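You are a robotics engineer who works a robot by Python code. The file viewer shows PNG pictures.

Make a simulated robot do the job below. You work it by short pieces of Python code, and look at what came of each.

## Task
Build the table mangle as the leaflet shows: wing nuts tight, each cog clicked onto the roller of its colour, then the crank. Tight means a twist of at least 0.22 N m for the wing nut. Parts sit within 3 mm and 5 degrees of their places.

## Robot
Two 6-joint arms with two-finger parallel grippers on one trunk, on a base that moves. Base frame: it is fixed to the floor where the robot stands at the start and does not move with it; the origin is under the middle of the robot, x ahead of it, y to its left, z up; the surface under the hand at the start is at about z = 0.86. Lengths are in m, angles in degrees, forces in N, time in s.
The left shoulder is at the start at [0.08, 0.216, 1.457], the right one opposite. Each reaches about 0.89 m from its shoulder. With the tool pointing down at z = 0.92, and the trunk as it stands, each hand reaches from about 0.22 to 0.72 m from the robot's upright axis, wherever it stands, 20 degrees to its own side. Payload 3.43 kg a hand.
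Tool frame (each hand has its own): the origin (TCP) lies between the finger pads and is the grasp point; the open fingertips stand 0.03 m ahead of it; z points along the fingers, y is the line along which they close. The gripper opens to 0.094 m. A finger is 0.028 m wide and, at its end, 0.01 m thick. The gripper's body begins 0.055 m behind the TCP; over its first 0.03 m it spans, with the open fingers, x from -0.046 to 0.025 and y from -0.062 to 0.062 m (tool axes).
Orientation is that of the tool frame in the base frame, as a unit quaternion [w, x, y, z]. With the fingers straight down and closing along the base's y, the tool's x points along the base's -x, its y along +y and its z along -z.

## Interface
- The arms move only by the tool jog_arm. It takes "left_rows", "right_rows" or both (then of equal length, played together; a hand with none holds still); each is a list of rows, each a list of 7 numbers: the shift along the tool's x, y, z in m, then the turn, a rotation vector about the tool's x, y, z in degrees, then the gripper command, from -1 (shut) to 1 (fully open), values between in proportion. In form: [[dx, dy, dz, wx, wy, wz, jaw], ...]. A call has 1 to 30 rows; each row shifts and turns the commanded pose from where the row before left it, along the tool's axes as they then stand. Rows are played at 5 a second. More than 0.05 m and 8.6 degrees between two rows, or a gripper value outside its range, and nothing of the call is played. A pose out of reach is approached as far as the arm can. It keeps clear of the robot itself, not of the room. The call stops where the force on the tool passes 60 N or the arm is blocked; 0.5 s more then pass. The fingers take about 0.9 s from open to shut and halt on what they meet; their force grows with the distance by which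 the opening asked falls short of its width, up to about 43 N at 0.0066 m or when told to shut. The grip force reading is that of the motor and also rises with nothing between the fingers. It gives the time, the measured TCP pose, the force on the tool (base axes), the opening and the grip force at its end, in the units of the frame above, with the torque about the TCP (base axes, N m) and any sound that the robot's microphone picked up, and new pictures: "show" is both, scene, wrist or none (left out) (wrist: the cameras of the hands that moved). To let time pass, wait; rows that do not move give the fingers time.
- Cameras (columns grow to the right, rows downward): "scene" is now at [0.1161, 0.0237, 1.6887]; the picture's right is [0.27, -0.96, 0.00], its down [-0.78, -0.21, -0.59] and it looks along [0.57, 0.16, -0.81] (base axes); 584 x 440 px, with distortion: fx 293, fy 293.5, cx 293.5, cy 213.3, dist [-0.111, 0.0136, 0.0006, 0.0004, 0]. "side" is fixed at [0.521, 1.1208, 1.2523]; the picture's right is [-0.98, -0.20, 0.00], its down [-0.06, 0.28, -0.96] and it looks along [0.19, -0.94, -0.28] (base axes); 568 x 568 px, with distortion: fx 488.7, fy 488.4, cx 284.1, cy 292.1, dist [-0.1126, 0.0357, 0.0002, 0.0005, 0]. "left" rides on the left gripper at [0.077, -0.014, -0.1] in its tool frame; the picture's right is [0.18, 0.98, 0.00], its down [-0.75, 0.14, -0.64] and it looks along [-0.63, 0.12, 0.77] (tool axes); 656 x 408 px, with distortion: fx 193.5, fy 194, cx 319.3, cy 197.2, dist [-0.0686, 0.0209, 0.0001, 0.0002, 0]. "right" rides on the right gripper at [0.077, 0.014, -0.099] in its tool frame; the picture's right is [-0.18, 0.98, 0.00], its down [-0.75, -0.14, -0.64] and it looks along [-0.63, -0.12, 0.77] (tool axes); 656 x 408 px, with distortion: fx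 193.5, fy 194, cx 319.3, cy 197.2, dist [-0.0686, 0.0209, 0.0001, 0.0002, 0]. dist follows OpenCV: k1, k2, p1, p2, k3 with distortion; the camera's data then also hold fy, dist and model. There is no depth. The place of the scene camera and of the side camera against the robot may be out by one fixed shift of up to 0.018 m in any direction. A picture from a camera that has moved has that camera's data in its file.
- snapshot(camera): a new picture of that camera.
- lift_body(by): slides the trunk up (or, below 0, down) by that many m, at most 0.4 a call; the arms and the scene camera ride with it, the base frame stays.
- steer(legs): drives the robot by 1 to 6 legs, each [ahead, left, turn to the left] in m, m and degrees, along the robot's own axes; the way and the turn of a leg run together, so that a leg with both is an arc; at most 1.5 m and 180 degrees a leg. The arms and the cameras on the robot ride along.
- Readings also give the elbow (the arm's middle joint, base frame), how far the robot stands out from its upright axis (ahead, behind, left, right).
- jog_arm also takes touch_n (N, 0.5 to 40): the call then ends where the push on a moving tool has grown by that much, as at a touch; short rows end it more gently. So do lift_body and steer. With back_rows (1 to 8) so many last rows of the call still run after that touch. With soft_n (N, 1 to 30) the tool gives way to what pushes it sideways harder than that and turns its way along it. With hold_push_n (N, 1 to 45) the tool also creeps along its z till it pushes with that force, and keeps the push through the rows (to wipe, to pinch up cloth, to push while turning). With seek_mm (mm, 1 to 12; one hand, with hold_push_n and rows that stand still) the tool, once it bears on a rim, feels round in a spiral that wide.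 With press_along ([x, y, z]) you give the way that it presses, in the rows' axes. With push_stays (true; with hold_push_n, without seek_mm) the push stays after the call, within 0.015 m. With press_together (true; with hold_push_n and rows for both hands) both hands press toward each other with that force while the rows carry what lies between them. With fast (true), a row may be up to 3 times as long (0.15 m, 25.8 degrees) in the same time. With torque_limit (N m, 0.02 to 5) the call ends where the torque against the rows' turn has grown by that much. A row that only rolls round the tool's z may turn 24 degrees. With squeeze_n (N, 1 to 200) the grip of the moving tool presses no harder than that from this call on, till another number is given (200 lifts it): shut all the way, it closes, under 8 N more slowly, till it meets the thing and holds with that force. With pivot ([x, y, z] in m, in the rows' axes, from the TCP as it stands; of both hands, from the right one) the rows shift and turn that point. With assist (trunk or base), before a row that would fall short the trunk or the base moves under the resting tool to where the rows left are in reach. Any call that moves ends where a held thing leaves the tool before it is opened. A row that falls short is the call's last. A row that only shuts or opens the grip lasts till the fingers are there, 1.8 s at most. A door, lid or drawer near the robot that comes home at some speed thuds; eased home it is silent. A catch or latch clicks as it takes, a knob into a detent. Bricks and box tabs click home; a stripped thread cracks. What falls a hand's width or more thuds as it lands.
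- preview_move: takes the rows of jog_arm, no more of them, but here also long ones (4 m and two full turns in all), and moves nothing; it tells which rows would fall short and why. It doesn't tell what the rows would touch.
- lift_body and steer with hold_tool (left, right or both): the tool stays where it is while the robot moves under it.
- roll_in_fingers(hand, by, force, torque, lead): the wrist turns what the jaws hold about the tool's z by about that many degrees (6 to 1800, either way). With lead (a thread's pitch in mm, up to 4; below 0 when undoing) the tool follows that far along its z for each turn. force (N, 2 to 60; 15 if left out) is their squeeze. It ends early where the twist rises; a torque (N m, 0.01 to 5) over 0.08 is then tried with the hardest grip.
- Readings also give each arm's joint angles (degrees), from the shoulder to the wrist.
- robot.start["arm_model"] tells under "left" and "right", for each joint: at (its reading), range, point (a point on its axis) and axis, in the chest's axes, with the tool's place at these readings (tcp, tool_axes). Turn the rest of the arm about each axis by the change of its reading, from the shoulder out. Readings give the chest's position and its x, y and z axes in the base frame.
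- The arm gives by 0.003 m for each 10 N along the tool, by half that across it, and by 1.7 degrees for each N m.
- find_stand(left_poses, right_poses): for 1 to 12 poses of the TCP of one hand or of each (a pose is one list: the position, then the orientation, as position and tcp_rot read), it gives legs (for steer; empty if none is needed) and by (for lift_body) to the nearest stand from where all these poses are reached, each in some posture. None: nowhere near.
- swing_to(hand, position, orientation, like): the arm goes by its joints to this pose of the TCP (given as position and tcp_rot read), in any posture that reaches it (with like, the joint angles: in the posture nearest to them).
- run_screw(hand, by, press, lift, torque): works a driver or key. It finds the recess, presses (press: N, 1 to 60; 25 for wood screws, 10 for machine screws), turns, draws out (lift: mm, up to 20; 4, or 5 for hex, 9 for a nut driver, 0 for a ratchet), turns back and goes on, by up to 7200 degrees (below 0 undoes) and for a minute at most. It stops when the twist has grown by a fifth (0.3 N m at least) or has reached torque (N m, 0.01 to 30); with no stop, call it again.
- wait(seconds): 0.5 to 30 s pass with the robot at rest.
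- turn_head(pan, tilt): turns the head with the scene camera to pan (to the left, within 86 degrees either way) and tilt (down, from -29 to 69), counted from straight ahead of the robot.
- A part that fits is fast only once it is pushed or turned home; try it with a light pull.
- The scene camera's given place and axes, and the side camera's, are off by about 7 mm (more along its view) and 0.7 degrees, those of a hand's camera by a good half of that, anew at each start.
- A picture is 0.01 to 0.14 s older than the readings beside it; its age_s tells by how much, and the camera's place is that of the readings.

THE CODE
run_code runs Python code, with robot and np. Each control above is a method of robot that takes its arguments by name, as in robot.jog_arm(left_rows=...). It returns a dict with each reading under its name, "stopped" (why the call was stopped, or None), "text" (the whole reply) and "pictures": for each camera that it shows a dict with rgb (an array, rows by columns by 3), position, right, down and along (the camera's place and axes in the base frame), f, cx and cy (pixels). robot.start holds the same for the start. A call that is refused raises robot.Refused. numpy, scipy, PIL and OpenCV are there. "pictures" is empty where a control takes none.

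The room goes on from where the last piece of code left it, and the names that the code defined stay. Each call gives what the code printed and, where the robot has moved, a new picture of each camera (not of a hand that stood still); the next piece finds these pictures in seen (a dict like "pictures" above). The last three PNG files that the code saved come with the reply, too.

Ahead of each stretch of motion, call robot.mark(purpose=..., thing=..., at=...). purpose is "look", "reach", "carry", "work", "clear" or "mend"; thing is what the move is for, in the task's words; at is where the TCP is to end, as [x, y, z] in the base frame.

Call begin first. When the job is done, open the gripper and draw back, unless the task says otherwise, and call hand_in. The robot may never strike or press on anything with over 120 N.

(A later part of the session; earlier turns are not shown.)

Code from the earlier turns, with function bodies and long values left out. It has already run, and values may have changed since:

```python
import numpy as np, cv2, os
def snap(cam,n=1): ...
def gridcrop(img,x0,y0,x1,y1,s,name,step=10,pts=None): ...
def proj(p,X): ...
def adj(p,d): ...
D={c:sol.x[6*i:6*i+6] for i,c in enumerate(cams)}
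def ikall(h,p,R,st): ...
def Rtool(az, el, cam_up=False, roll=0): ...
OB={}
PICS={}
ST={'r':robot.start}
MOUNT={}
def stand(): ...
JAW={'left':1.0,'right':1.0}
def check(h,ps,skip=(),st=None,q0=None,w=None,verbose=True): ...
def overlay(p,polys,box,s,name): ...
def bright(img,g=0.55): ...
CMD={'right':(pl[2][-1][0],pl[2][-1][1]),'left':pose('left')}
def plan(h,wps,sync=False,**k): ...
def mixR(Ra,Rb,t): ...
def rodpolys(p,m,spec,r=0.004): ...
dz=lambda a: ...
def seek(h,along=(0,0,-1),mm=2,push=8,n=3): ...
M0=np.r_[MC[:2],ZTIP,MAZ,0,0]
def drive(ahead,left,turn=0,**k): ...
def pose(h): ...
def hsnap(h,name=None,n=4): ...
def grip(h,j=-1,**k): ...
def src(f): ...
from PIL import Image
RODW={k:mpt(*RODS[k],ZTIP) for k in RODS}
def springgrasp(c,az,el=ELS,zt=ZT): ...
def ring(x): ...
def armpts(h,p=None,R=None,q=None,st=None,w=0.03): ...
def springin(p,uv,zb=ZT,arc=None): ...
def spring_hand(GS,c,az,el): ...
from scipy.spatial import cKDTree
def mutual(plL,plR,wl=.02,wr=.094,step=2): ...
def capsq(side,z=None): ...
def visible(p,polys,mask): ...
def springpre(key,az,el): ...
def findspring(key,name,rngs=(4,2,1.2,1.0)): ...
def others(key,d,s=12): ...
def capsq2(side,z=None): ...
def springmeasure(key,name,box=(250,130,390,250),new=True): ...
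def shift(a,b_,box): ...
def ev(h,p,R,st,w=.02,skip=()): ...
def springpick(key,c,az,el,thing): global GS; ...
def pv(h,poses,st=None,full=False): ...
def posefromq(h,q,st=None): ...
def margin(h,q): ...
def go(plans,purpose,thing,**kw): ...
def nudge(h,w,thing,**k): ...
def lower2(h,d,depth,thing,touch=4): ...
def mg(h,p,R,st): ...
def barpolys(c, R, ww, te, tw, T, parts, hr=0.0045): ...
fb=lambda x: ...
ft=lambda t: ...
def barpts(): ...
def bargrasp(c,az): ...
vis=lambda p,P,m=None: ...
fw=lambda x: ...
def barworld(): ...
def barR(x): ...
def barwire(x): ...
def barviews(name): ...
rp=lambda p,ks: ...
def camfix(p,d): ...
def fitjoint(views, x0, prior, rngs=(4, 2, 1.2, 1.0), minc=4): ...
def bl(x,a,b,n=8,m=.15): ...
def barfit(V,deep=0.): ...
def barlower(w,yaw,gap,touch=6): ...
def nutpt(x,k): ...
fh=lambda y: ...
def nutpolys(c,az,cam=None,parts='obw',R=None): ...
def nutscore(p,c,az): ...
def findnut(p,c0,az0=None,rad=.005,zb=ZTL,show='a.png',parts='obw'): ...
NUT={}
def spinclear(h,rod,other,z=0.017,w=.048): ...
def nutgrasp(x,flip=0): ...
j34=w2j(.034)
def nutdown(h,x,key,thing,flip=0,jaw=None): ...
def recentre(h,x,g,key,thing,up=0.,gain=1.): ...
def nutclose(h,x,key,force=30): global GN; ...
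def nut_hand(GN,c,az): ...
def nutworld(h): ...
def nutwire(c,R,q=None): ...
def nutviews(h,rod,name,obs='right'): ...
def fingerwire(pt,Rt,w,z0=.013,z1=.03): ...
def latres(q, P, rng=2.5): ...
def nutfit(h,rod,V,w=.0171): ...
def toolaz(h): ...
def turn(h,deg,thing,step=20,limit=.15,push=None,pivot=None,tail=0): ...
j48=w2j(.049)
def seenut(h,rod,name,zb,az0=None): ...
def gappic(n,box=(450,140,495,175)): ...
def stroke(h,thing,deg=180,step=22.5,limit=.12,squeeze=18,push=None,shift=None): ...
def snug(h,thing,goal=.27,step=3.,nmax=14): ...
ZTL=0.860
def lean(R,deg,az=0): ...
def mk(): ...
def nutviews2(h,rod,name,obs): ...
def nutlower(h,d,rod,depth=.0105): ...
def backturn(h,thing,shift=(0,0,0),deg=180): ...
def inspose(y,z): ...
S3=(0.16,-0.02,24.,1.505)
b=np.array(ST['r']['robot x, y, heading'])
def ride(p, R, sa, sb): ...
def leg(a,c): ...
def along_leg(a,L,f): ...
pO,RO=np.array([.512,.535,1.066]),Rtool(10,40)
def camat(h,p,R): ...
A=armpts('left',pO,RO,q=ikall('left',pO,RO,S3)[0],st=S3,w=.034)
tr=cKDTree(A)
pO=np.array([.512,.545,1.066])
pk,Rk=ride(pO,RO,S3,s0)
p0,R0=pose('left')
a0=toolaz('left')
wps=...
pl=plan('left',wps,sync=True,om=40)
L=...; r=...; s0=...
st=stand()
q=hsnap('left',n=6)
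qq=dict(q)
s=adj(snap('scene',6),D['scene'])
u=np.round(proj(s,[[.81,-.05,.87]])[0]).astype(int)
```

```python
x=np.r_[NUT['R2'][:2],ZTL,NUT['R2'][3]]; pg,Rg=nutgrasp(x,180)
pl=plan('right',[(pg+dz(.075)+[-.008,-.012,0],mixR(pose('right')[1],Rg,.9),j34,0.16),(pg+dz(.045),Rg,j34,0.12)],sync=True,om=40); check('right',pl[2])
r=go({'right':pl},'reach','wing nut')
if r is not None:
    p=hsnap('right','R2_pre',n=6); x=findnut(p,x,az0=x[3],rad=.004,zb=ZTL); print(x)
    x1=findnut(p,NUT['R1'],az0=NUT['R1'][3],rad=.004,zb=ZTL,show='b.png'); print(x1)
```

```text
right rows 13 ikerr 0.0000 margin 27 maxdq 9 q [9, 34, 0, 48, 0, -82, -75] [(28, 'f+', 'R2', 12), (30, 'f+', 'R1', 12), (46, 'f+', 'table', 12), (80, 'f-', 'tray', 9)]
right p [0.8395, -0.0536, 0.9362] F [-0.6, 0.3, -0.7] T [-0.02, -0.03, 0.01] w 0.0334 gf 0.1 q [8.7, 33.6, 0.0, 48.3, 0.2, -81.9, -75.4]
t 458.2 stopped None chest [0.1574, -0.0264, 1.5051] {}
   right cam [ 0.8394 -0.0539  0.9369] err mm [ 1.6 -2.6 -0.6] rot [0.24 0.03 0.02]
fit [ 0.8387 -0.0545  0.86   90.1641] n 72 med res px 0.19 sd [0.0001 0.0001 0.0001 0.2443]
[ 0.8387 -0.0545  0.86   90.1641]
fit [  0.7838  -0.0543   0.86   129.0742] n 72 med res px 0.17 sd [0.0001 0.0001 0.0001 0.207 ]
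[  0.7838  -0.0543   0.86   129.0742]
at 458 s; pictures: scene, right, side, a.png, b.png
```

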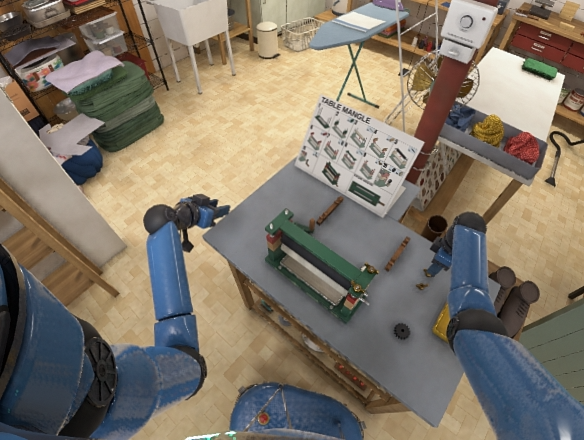

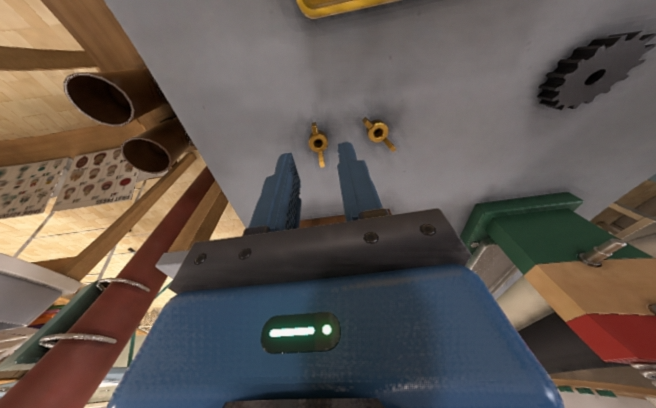

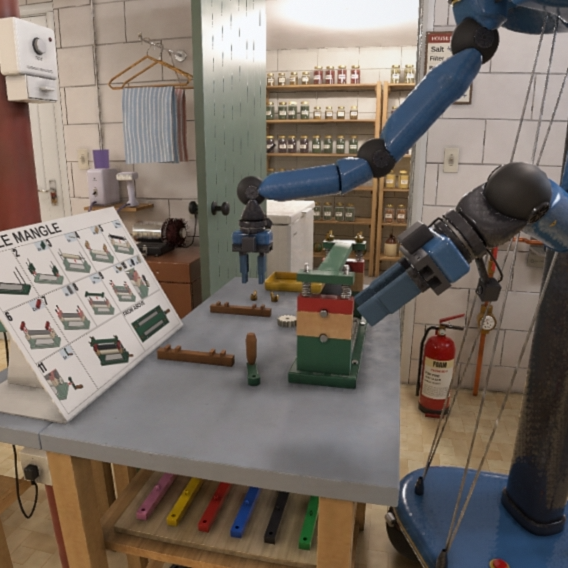

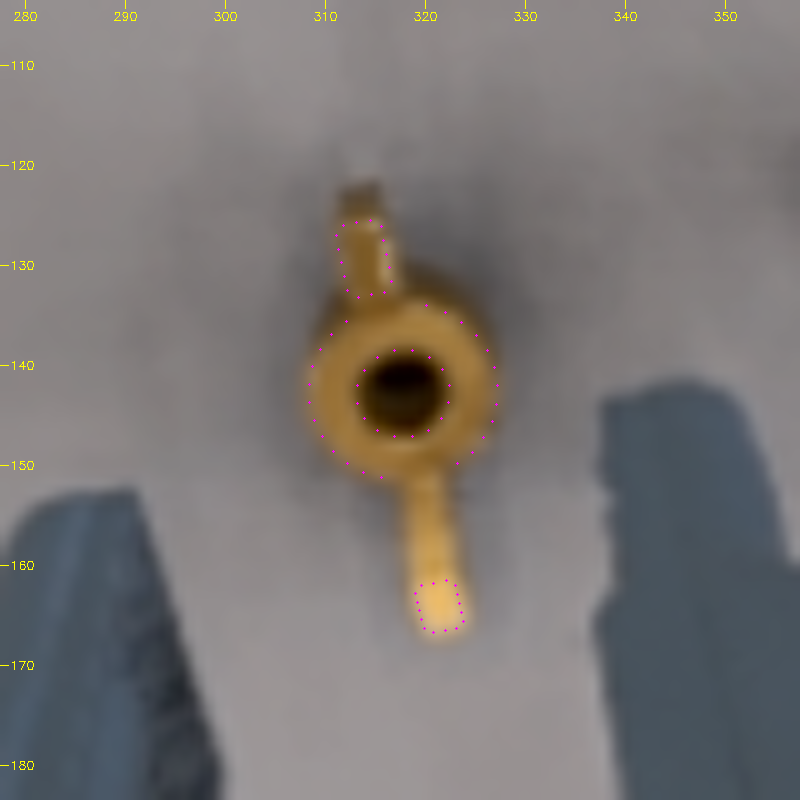

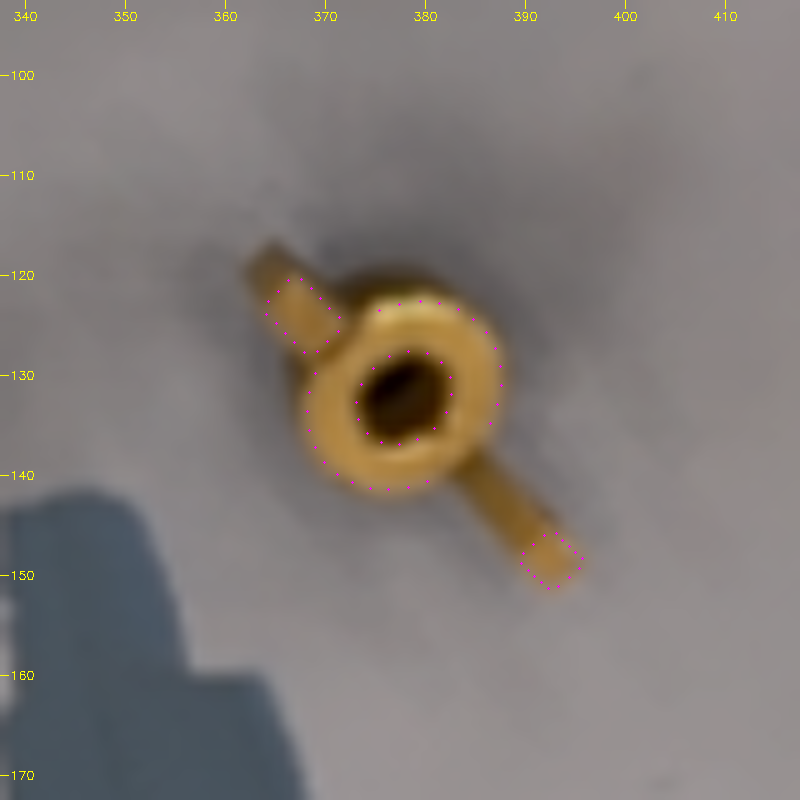

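```python
NUT['R1']=x1.copy()
x,g=nutdown('right',x,'R2','wing nut',flip=180)
```

```text
right rows 6 ikerr 0.0000 margin 27 maxdq 5 q [9, 39, 0, 29, 0, -68, -75] [(1, 'f+', 'table', 5), (10, 'f+', 'R1', 3), (72, 'f+', 'tray', 0)]
right p [0.838, -0.0542, 0.8899] F [0.3, -0.6, -0.4] T [-0.03, -0.03, -0.01] w 0.0334 gf 0.0 q [8.6, 39.4, 0.0, 29.0, -0.2, -68.7, -75.2]
t 459.7 stopped None chest [0.1577, -0.0263, 1.5051] {}
   right cam [ 0.8383 -0.0541  0.8916] err mm [-0.4  0.4 -0.9] rot [-0.23  0.2  -0.03]
fit [ 0.8391 -0.0535  0.86   90.6699] n 72 med res px 0.23 sd [0.     0.0001 0.0001 0.2067]
nut base in tool mm [-0.78 -0.86 31.57] wing angle 0.5
at 460 s; pictures: scene, right, side, a.png
```

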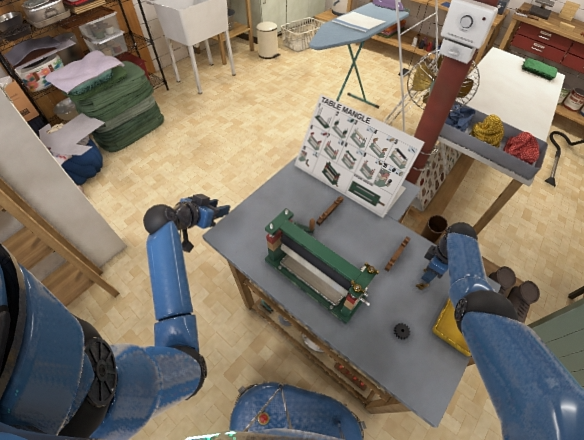

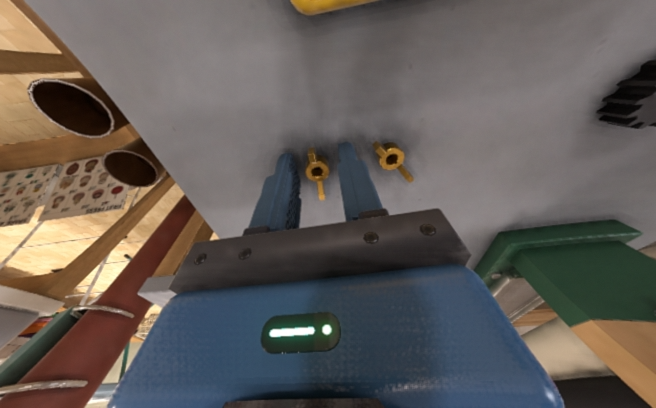

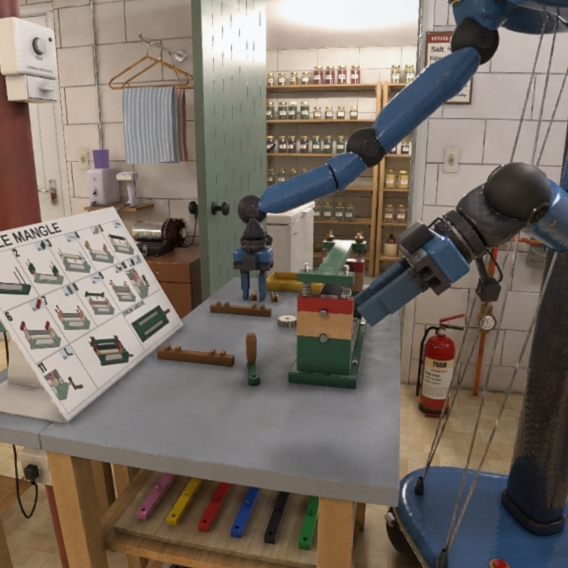

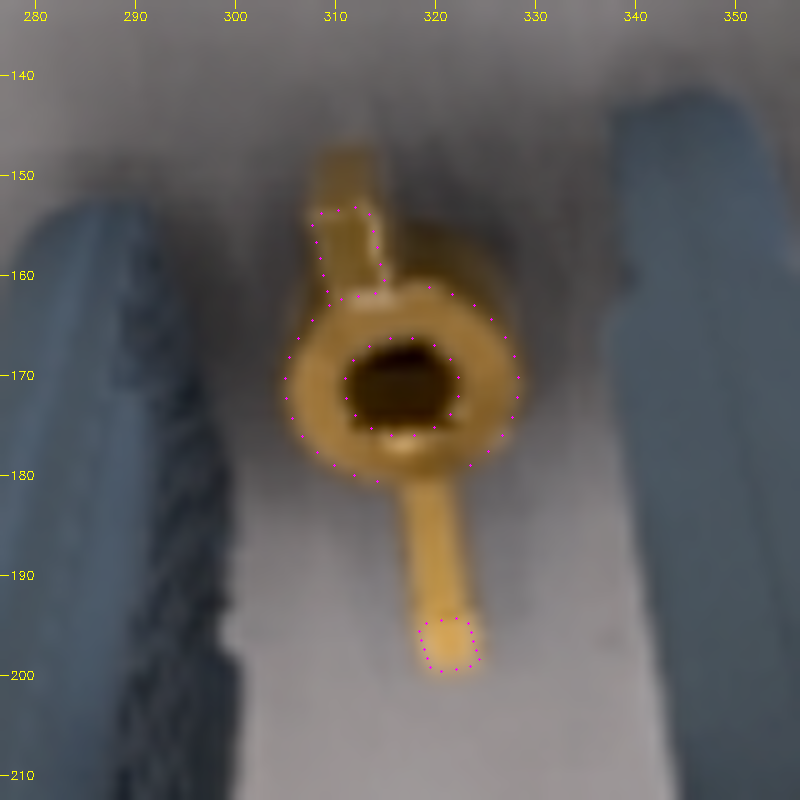

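```python
robot.mark(purpose='reach',thing='wing nut',at=pose('right')[0].tolist()); nutclose('right',x,'R2')
pe,Re=nut_hand(GN,RODW['FL']+dz(.005),216); p0,R0=pose('right'); a0=toolaz('right')
wps=[(p0+dz(.035),R0,None,0.12),((0.76,0.06,1.07),lean(Rtool(a0+40,90),5,25),None,0.2),((0.68,0.25,1.135),lean(Rtool(a0+92,90),5,45),None,0.2),(pe+dz(.018),Re,None,0.14),(pe,Re,None,0.05)]
pl=plan('right',wps,sync=True,om=40); check('right',pl[2],skip=('R2','table','rodFL')); print(pv('right',[(a,b_) for a,b_,c in pl[2]]))
```

```text
right p [0.8382, -0.0544, 0.8903] F [0.3, 0.8, 0.5] T [0.0, 0.02, -0.01] w 0.0166 gf 28.4 q [8.7, 39.4, 0.0, 28.9, -0.2, -68.7, -75.2]
t 460.9 stopped None chest [0.1575, -0.0263, 1.5051] {'left_mean force': [-0.1, 0.05, 0.01], 'right_mean force': [-0.02, -0.14, 0.32]}
fit [ 0.8382 -0.0537  0.86   91.3383] n 48 med res px 0.28 sd [0.0001 0.0001 0.0001 0.2039]
held: nut base in tool mm [-1.05 -0.03 31.71]
nut tilt in hand [ 0.37 -0.05]
right rows 23 ikerr 0.0000 margin 5 maxdq 10 q [-37, 62, 0, 24, 0, -86, -156] [(20, 'held', 'TOP', 22), (26, 'f+', 'R1', 1), (36, 'held', 'spFL', 22), (44, 'f-', 'rodNL', 22), (68, 'f+b', 'tray', 0)]
ok
at 461 s; pictures: scene, right, side, a.png
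```

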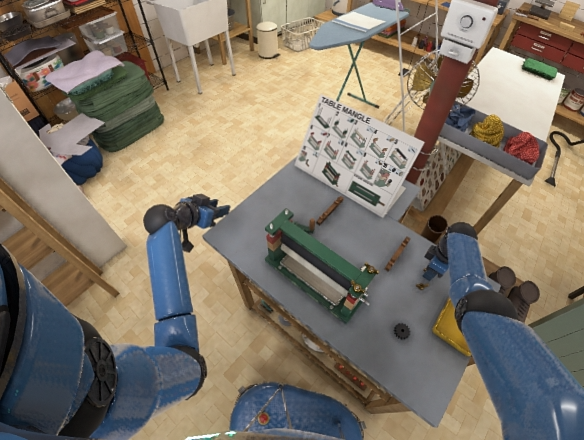

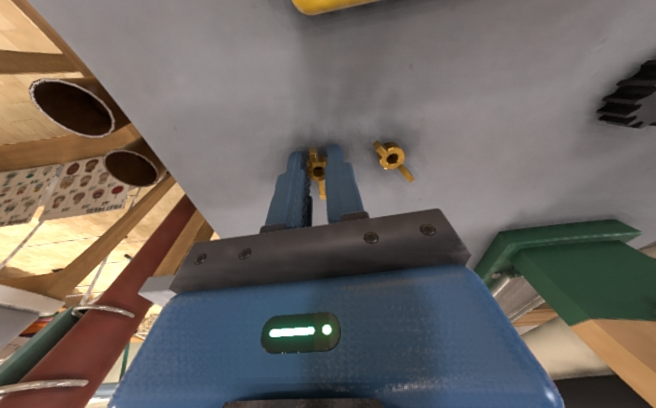

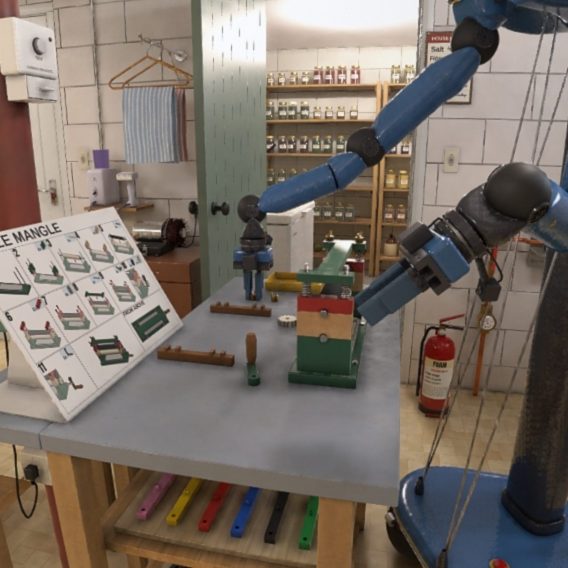

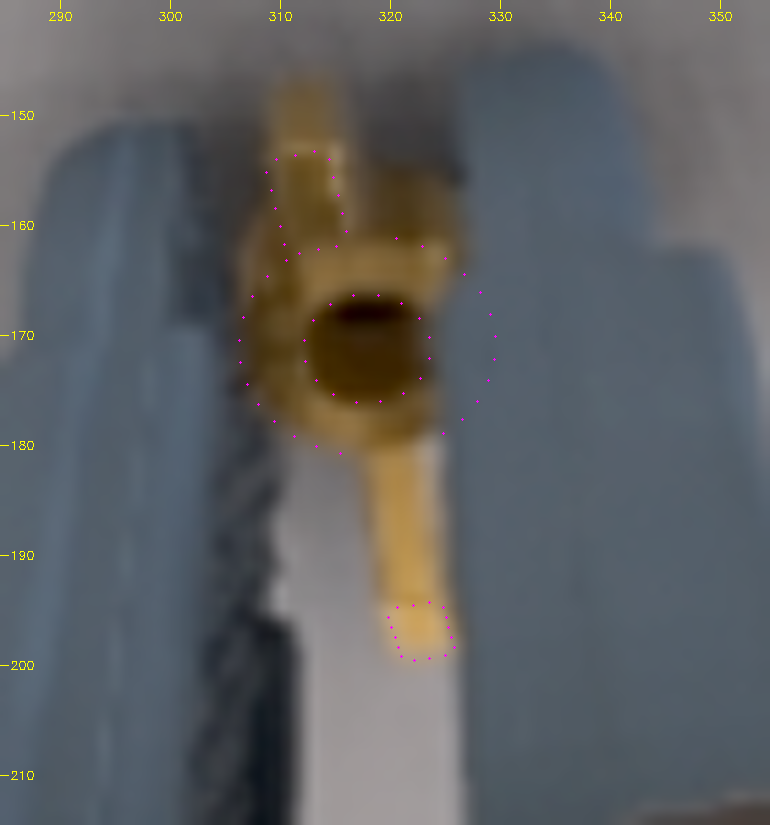

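```python
r=go({'right':pl},'carry','wing nut')
V=nutviews2('right','FL','R2_hover','left')
```

```text
right p [0.6375, 0.3744, 1.1019] F [-1.2, 0.4, -0.2] T [-0.04, 0.0, -0.02] w 0.0166 gf 28.8 q [-37.1, 61.1, 0.0, 25.8, -0.3, -86.6, -155.4]
t 465.8 stopped None chest [0.1577, -0.0262, 1.5051] {}
   right cam [0.6379 0.3744 1.1024] err mm [0.7 0.3 1.2] rot [ 0.1  -0.37  0.06]
nut base - tip by pose mm [0.89 0.36 6.15]
side px per mm x,y,z [[-0.62, -0.03], [-0.1, 0.14], [0.01, -0.61]]
obs px per mm x,y,z [[0.54, 0.09], [1.05, 0.16], [-0.14, 0.91]]
at 466 s; pictures: scene, right, side, b.png, a.png
```

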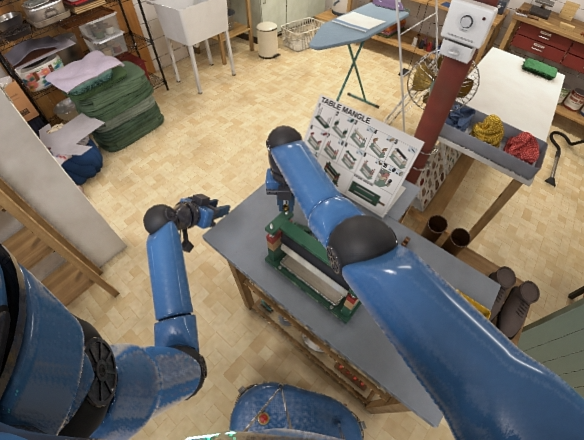

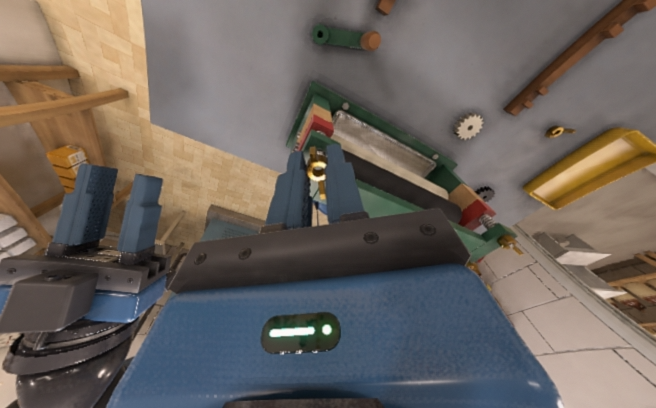

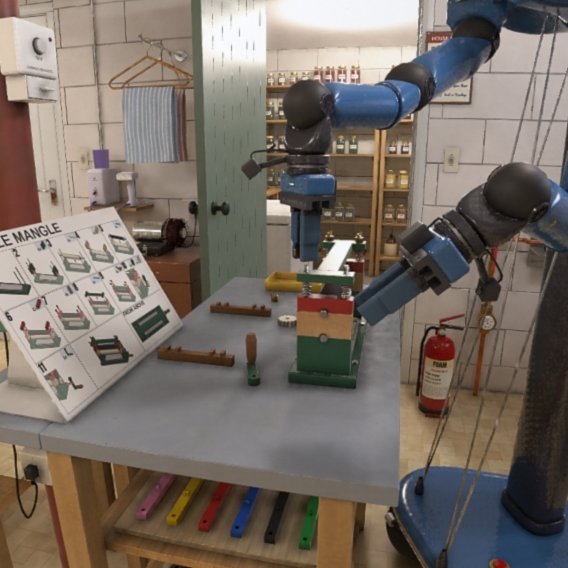

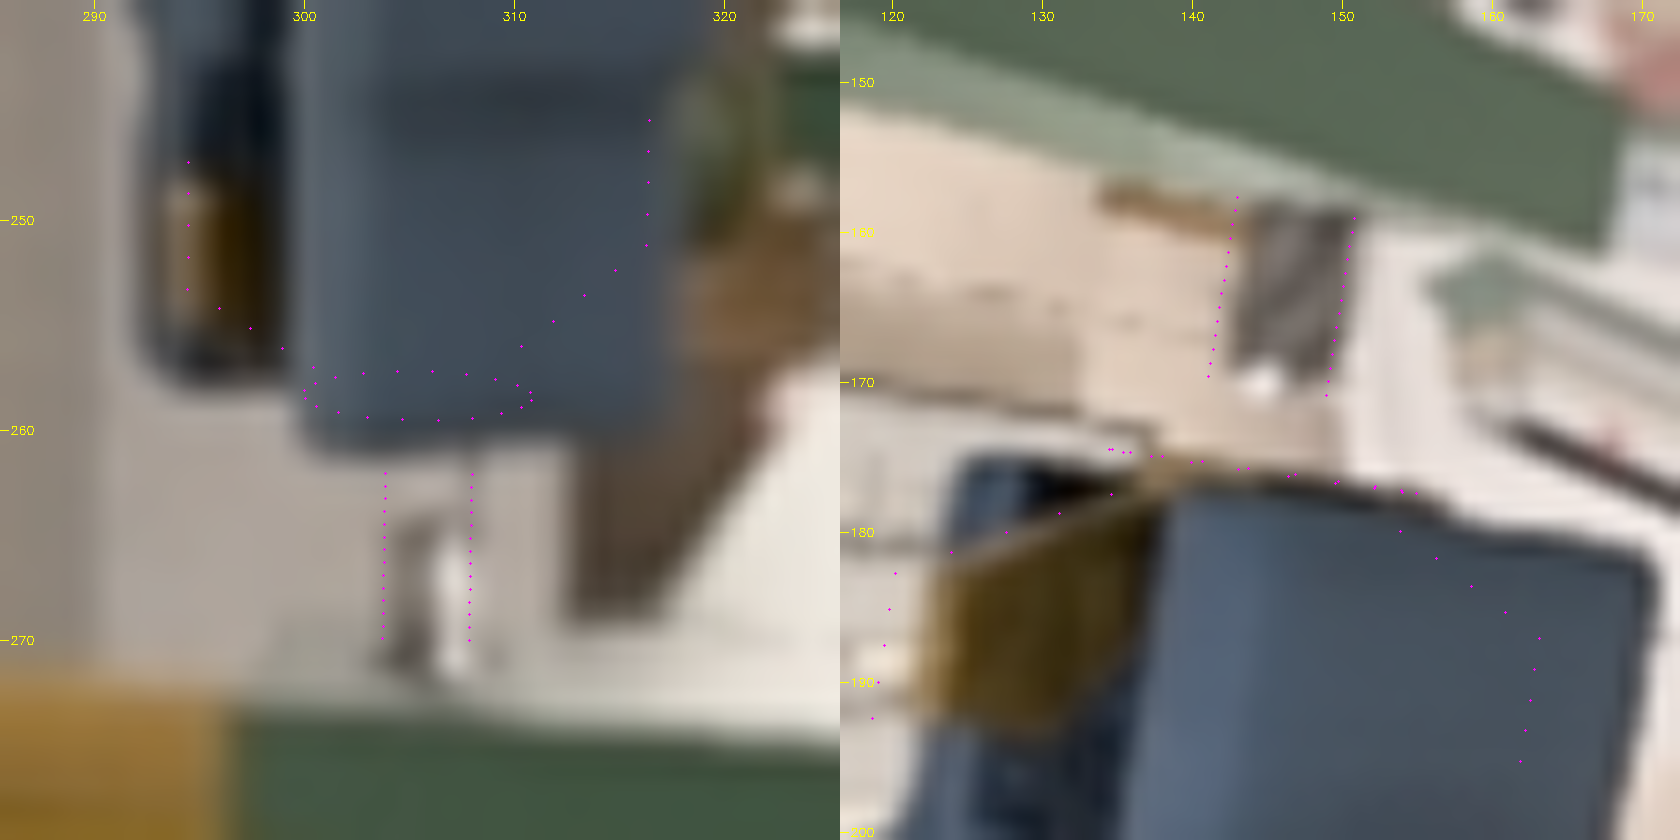

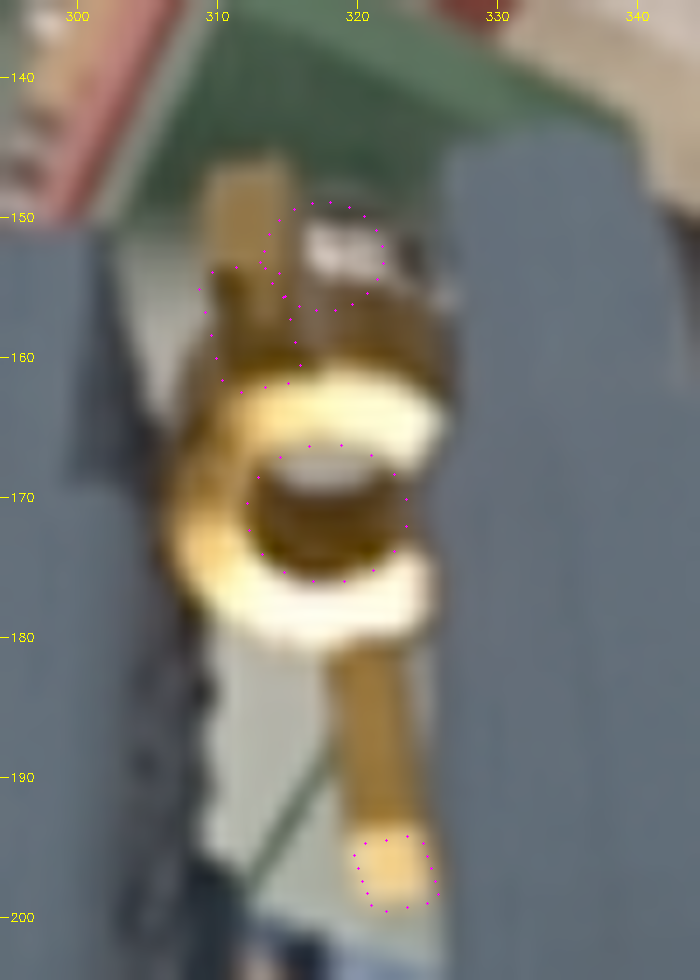

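```python
def nuton(h,d,rod):
    z0=pose(h)[0][2]; r=nutlower(h,d,rod); b=z0-pose(h)[0][2]-d[2]
    if b<.005:
        robot.mark(purpose='carry',thing='wing nut',at=(pose(h)[0]-dz(.0105)).tolist()); r=seek(h,mm=1.5,push=4,n=3); b=z0-pose(h)[0][2]-d[2]; print('after feeling: below tip mm',round(b*1000,1))
    CMD[h]=pose(h); return b
def obspic(cam,rod,hw=28):
    q=hsnap(cam,n=8); u=np.round(proj(q,[RODW[rod]-dz(.004)])[0]).astype(int); gridcrop(bright(q['rgb'],.8),u[0]-hw,u[1]-hw+6,u[0]+hw,u[1]+hw-6,14,'b.png',step=5)
b=nuton('right',np.array([.0007,.0011,.007]),'FL'); obspic('left','FL')
```

```text
right p [0.6373, 0.3743, 1.0865] F [2.1, -1.3, 0.6] T [-0.05, 0.0, 0.02] w 0.0166 gf 28.2 q [-37.2, 62.8, 0.0, 19.3, -0.4, -81.9, -155.3]
t 468.4 stopped stopped in row 11 (right hand): the force on the tool changed by as much as was asked; the commanded pose now lies on the row's line, as far along as the tool got chest [0.158, -0.0273, 1.5032] {}
   right cam [0.6373 0.3734 1.0863] err mm [0.8 0.5 0. ] rot [ 0.02 -0.41 -0.02]
nut base below tip mm 9.0
at 468 s; pictures: scene, right, side, b.png
```

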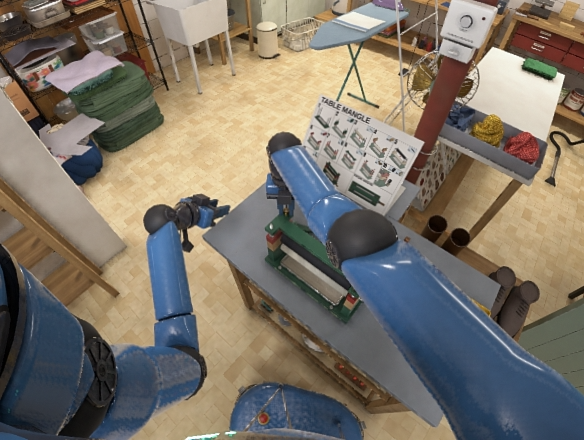

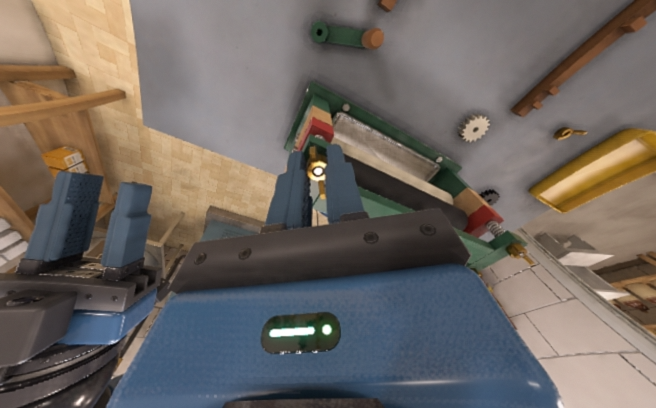

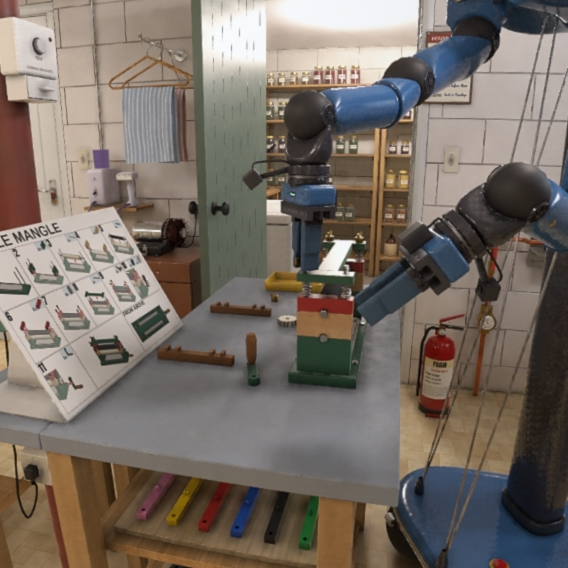

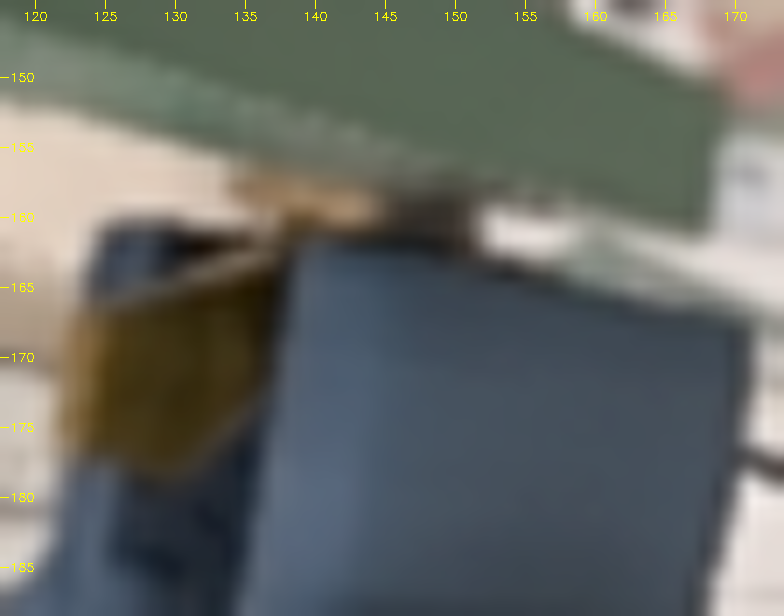

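```python
r=turn('right',300,'wing nut',push=3,pivot=[-.001,0,0.0])
x,g=seenut('right','FL','R2_s1',pose('right')[0][2]-0.0317); obspic('left','FL')
```

```text
right p [0.635, 0.374, 1.0863] F [1.1, -1.6, 0.7] T [-0.1, 0.06, 0.02] w 0.0166 gf 28.3 q [-37.3, 62.9, 0.0, 18.9, -0.3, -81.8, 144.8]
t 472.2 stopped None chest [0.1584, -0.0261, 1.504] {}
   turned -300.1 sank mm 0.46 pose [0.6351 0.3746 1.0859]
fit [  0.6354   0.3736   1.0541 -82.591 ] n 46 med res px 0.28 sd [0.0001 0.0001 0.0001 0.1931]
nut base in tool mm [-0.86  0.08 31.75] wing angle 1.4
at 472 s; pictures: scene, right, side, a.png, b.png
```

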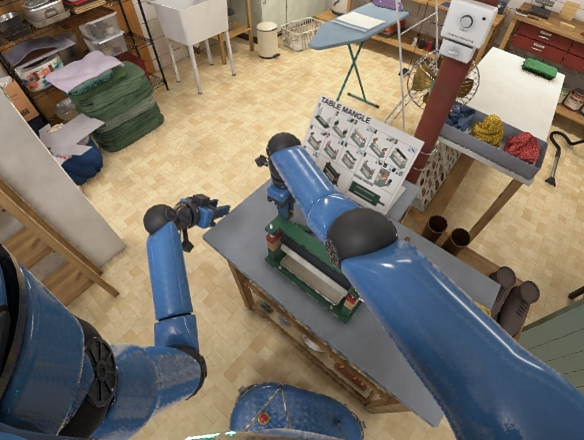

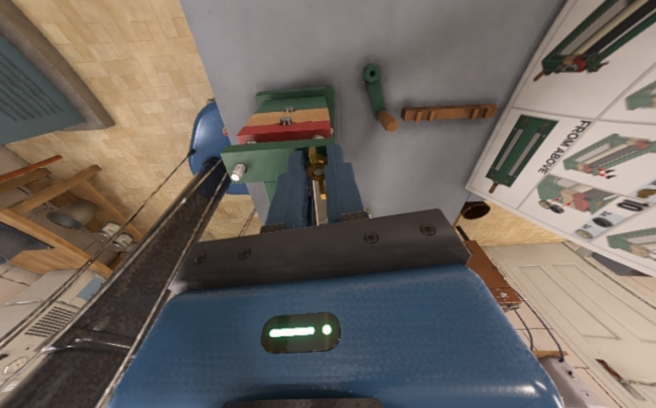

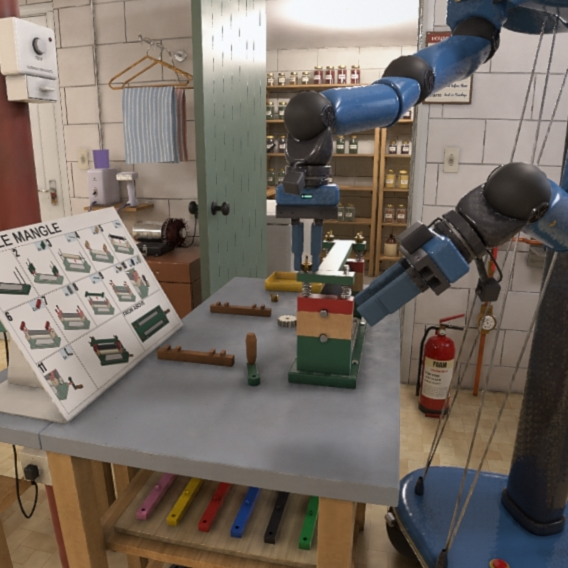

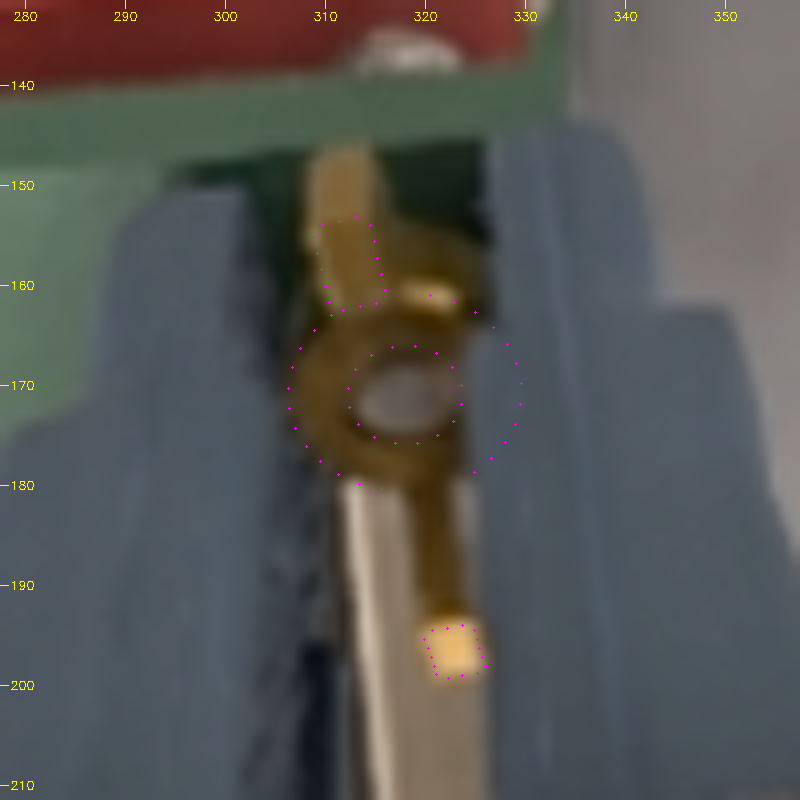

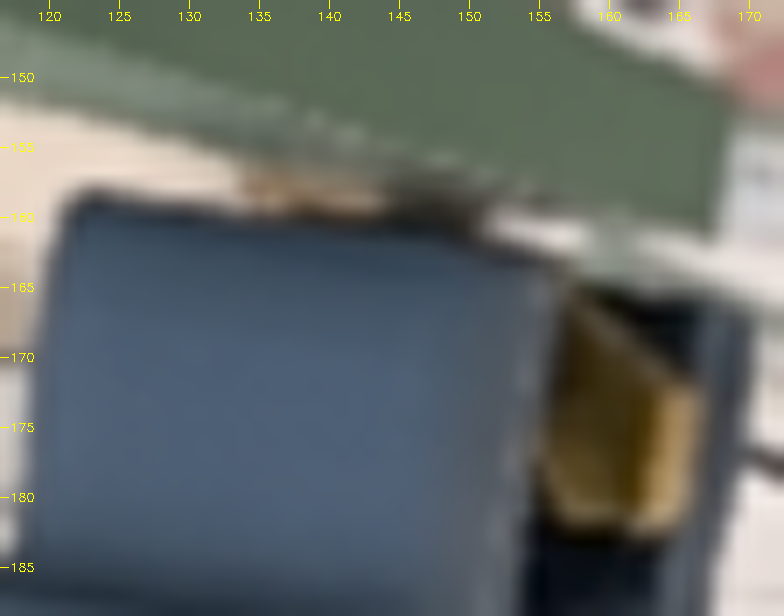

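```python
for i in range(4):
    sh=pose('right')[1]@[-.0009,0,0] if i==0 else np.zeros(3)
    r=backturn('right','wing nut',shift=sh)
    if r['stopped']: break
    r=stroke('right','wing nut')
    if r['stopped']: break
    if i==1: obspic('left','FL'); im1=np.array(Image.open('b.png'))
x,g=seenut('right','FL','R2_s2',1.0512,az0=toolaz('right')+12); obspic('left','FL')
Image.fromarray(np.hstack([im1,np.array(Image.open('b.png'))])).save('b.png')
```

```text
back [0.6347 0.3744 1.0854] -35.3 None
closed 0.0174 13.9 [0.26, 0.06, -0.14]
right p [0.6357, 0.3727, 1.084] F [2.6, -2.1, 0.4] T [-0.14, -0.09, 0.03] w 0.016 gf 15.5 q [-37.2, 62.7, 0.0, 19.1, -0.1, -81.9, 144.7]
t 479.5 stopped None chest [0.1595, -0.0257, 1.5045] {}
   turned -180.1 sank mm 1.12 pose [0.636  0.3729 1.0846]
back [0.6348 0.3748 1.0846] -35.5 None
closed 0.0157 16.5 [0.44, 0.09, -0.11]
right p [0.6352, 0.3712, 1.0838] F [2.2, -4.0, -0.1] T [-0.03, -0.11, 0.0] w 0.0157 gf 16.8 q [-37.2, 62.2, 0.0, 20.2, -0.4, -82.6, 144.7]
t 487.7 stopped None chest [0.1595, -0.0275, 1.5041] {}
   turned -180.2 sank mm 0.6 pose [0.6361 0.3711 1.0842]
back [0.634  0.3729 1.0859] -35.5 None
closed 0.016 11.7 [0.33, 0.35, 0.32]
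right p [0.6361, 0.3713, 1.0853] F [2.7, -1.1, -0.5] T [0.03, -0.09, 0.02] w 0.0159 gf 16.8 q [-37.2, 61.2, 0.0, 22.6, -0.4, -83.7, 144.5]
t 495.1 stopped None chest [0.1584, -0.0267, 1.5037] {}
   turned -180.0 sank mm 0.74 pose [0.6361 0.3719 1.0856]
back [0.6339 0.3739 1.0854] -35.2 None
closed 0.016 16.3 [0.41, 0.2, 0.12]
right p [0.6358, 0.3702, 1.0844] F [2.8, -5.2, 1.1] T [-0.17, -0.14, 0.04] w 0.016 gf 16.1 q [-37.1, 62.7, 0.0, 19.2, -0.2, -82.2, 144.5]
t 502.7 stopped None chest [0.1585, -0.028, 1.5039] {}
   turned -179.8 sank mm 0.79 pose [0.6358 0.3703 1.0847]
fit [  0.6345   0.3716   1.0512 -66.1231] n 37 med res px 0.26 sd [0.0001 0.0001 0.0001 0.2705]
nut base in tool mm [ 1.6  -1.17 33.54] wing angle 17.8
at 503 s; pictures: scene, side, a.png, b.png
```

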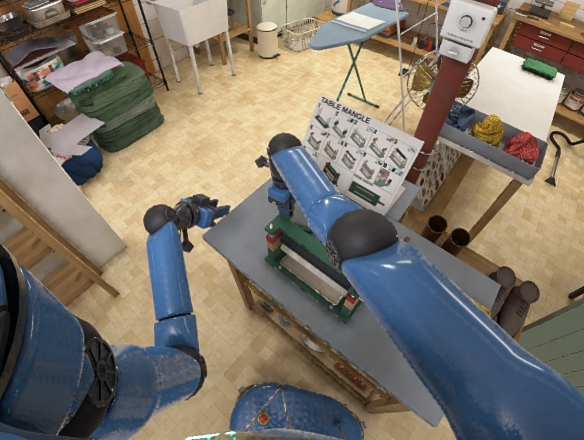

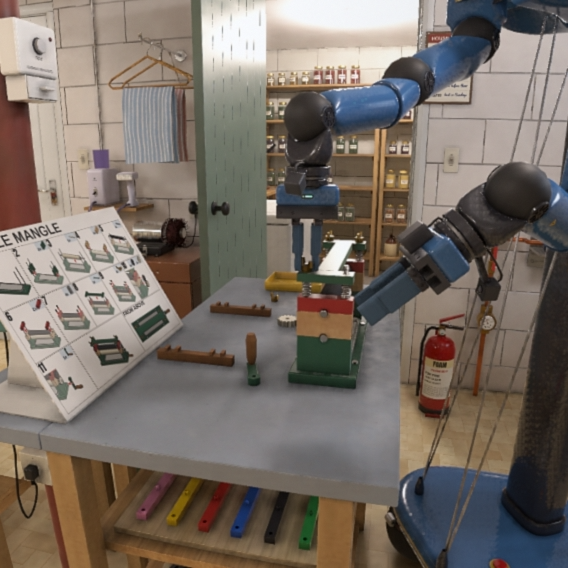

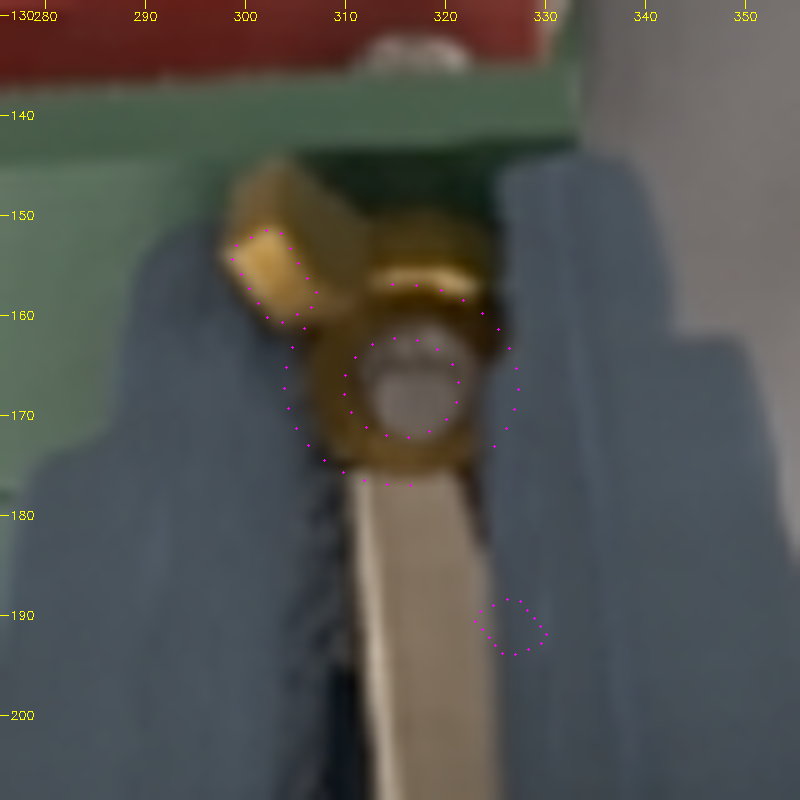

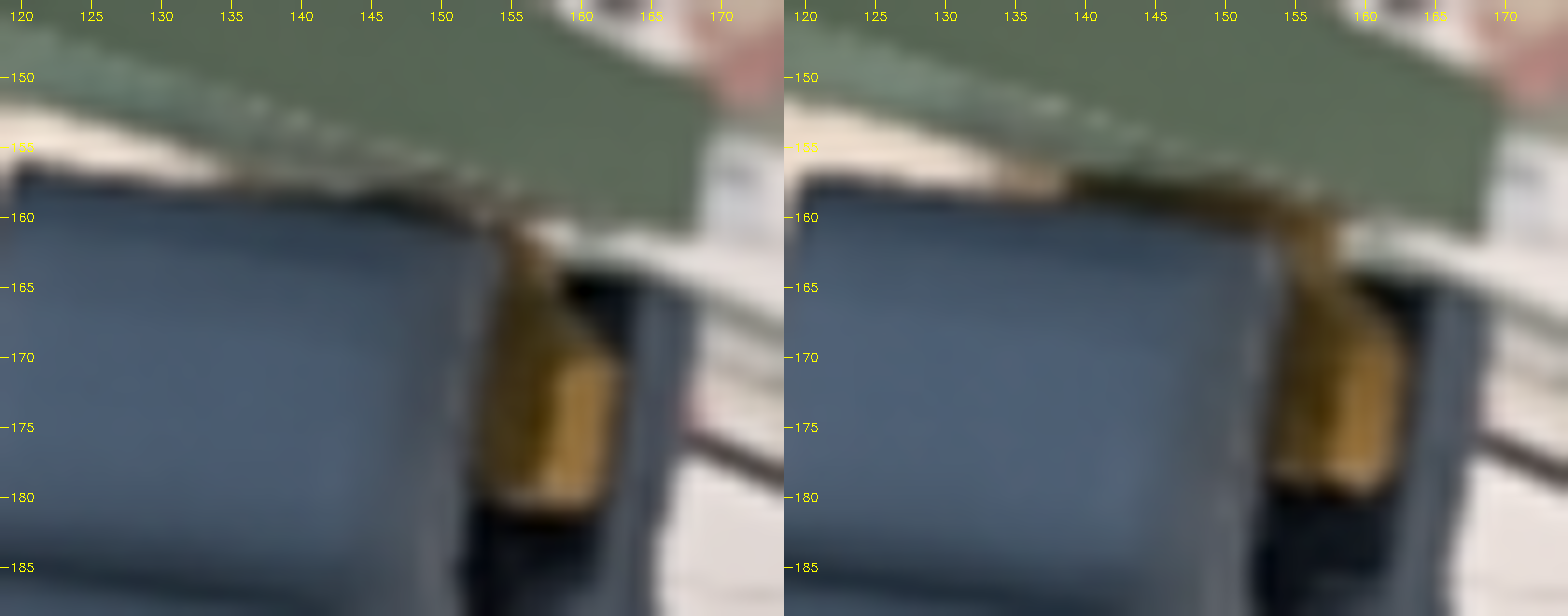

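```python
r=backturn('right','wing nut')
r=stroke('right','wing nut',step=8,limit=.27,squeeze=35); obspic('left','FL')
```

```text
back [0.6345 0.3753 1.0847] -35.2 None
closed 0.0157 33.7 [0.77, 0.33, -0.07]
right p [0.6365, 0.3724, 1.0838] F [3.4, -1.0, 0.2] T [0.04, -0.04, -0.18] w 0.0157 gf 33.7 q [-37.2, 62.3, 0.0, 20.0, -0.5, -82.2, 65.1]
t 511.4 stopped stopped in row 14 (right hand): the torque grew by the amount asked; the commanded pose is now the measured one chest [0.1601, -0.0248, 1.5032] {}
   turned -100.3 sank mm 0.19 pose [0.6375 0.3732 1.0841]
at 511 s; pictures: scene, right, side, b.png
```

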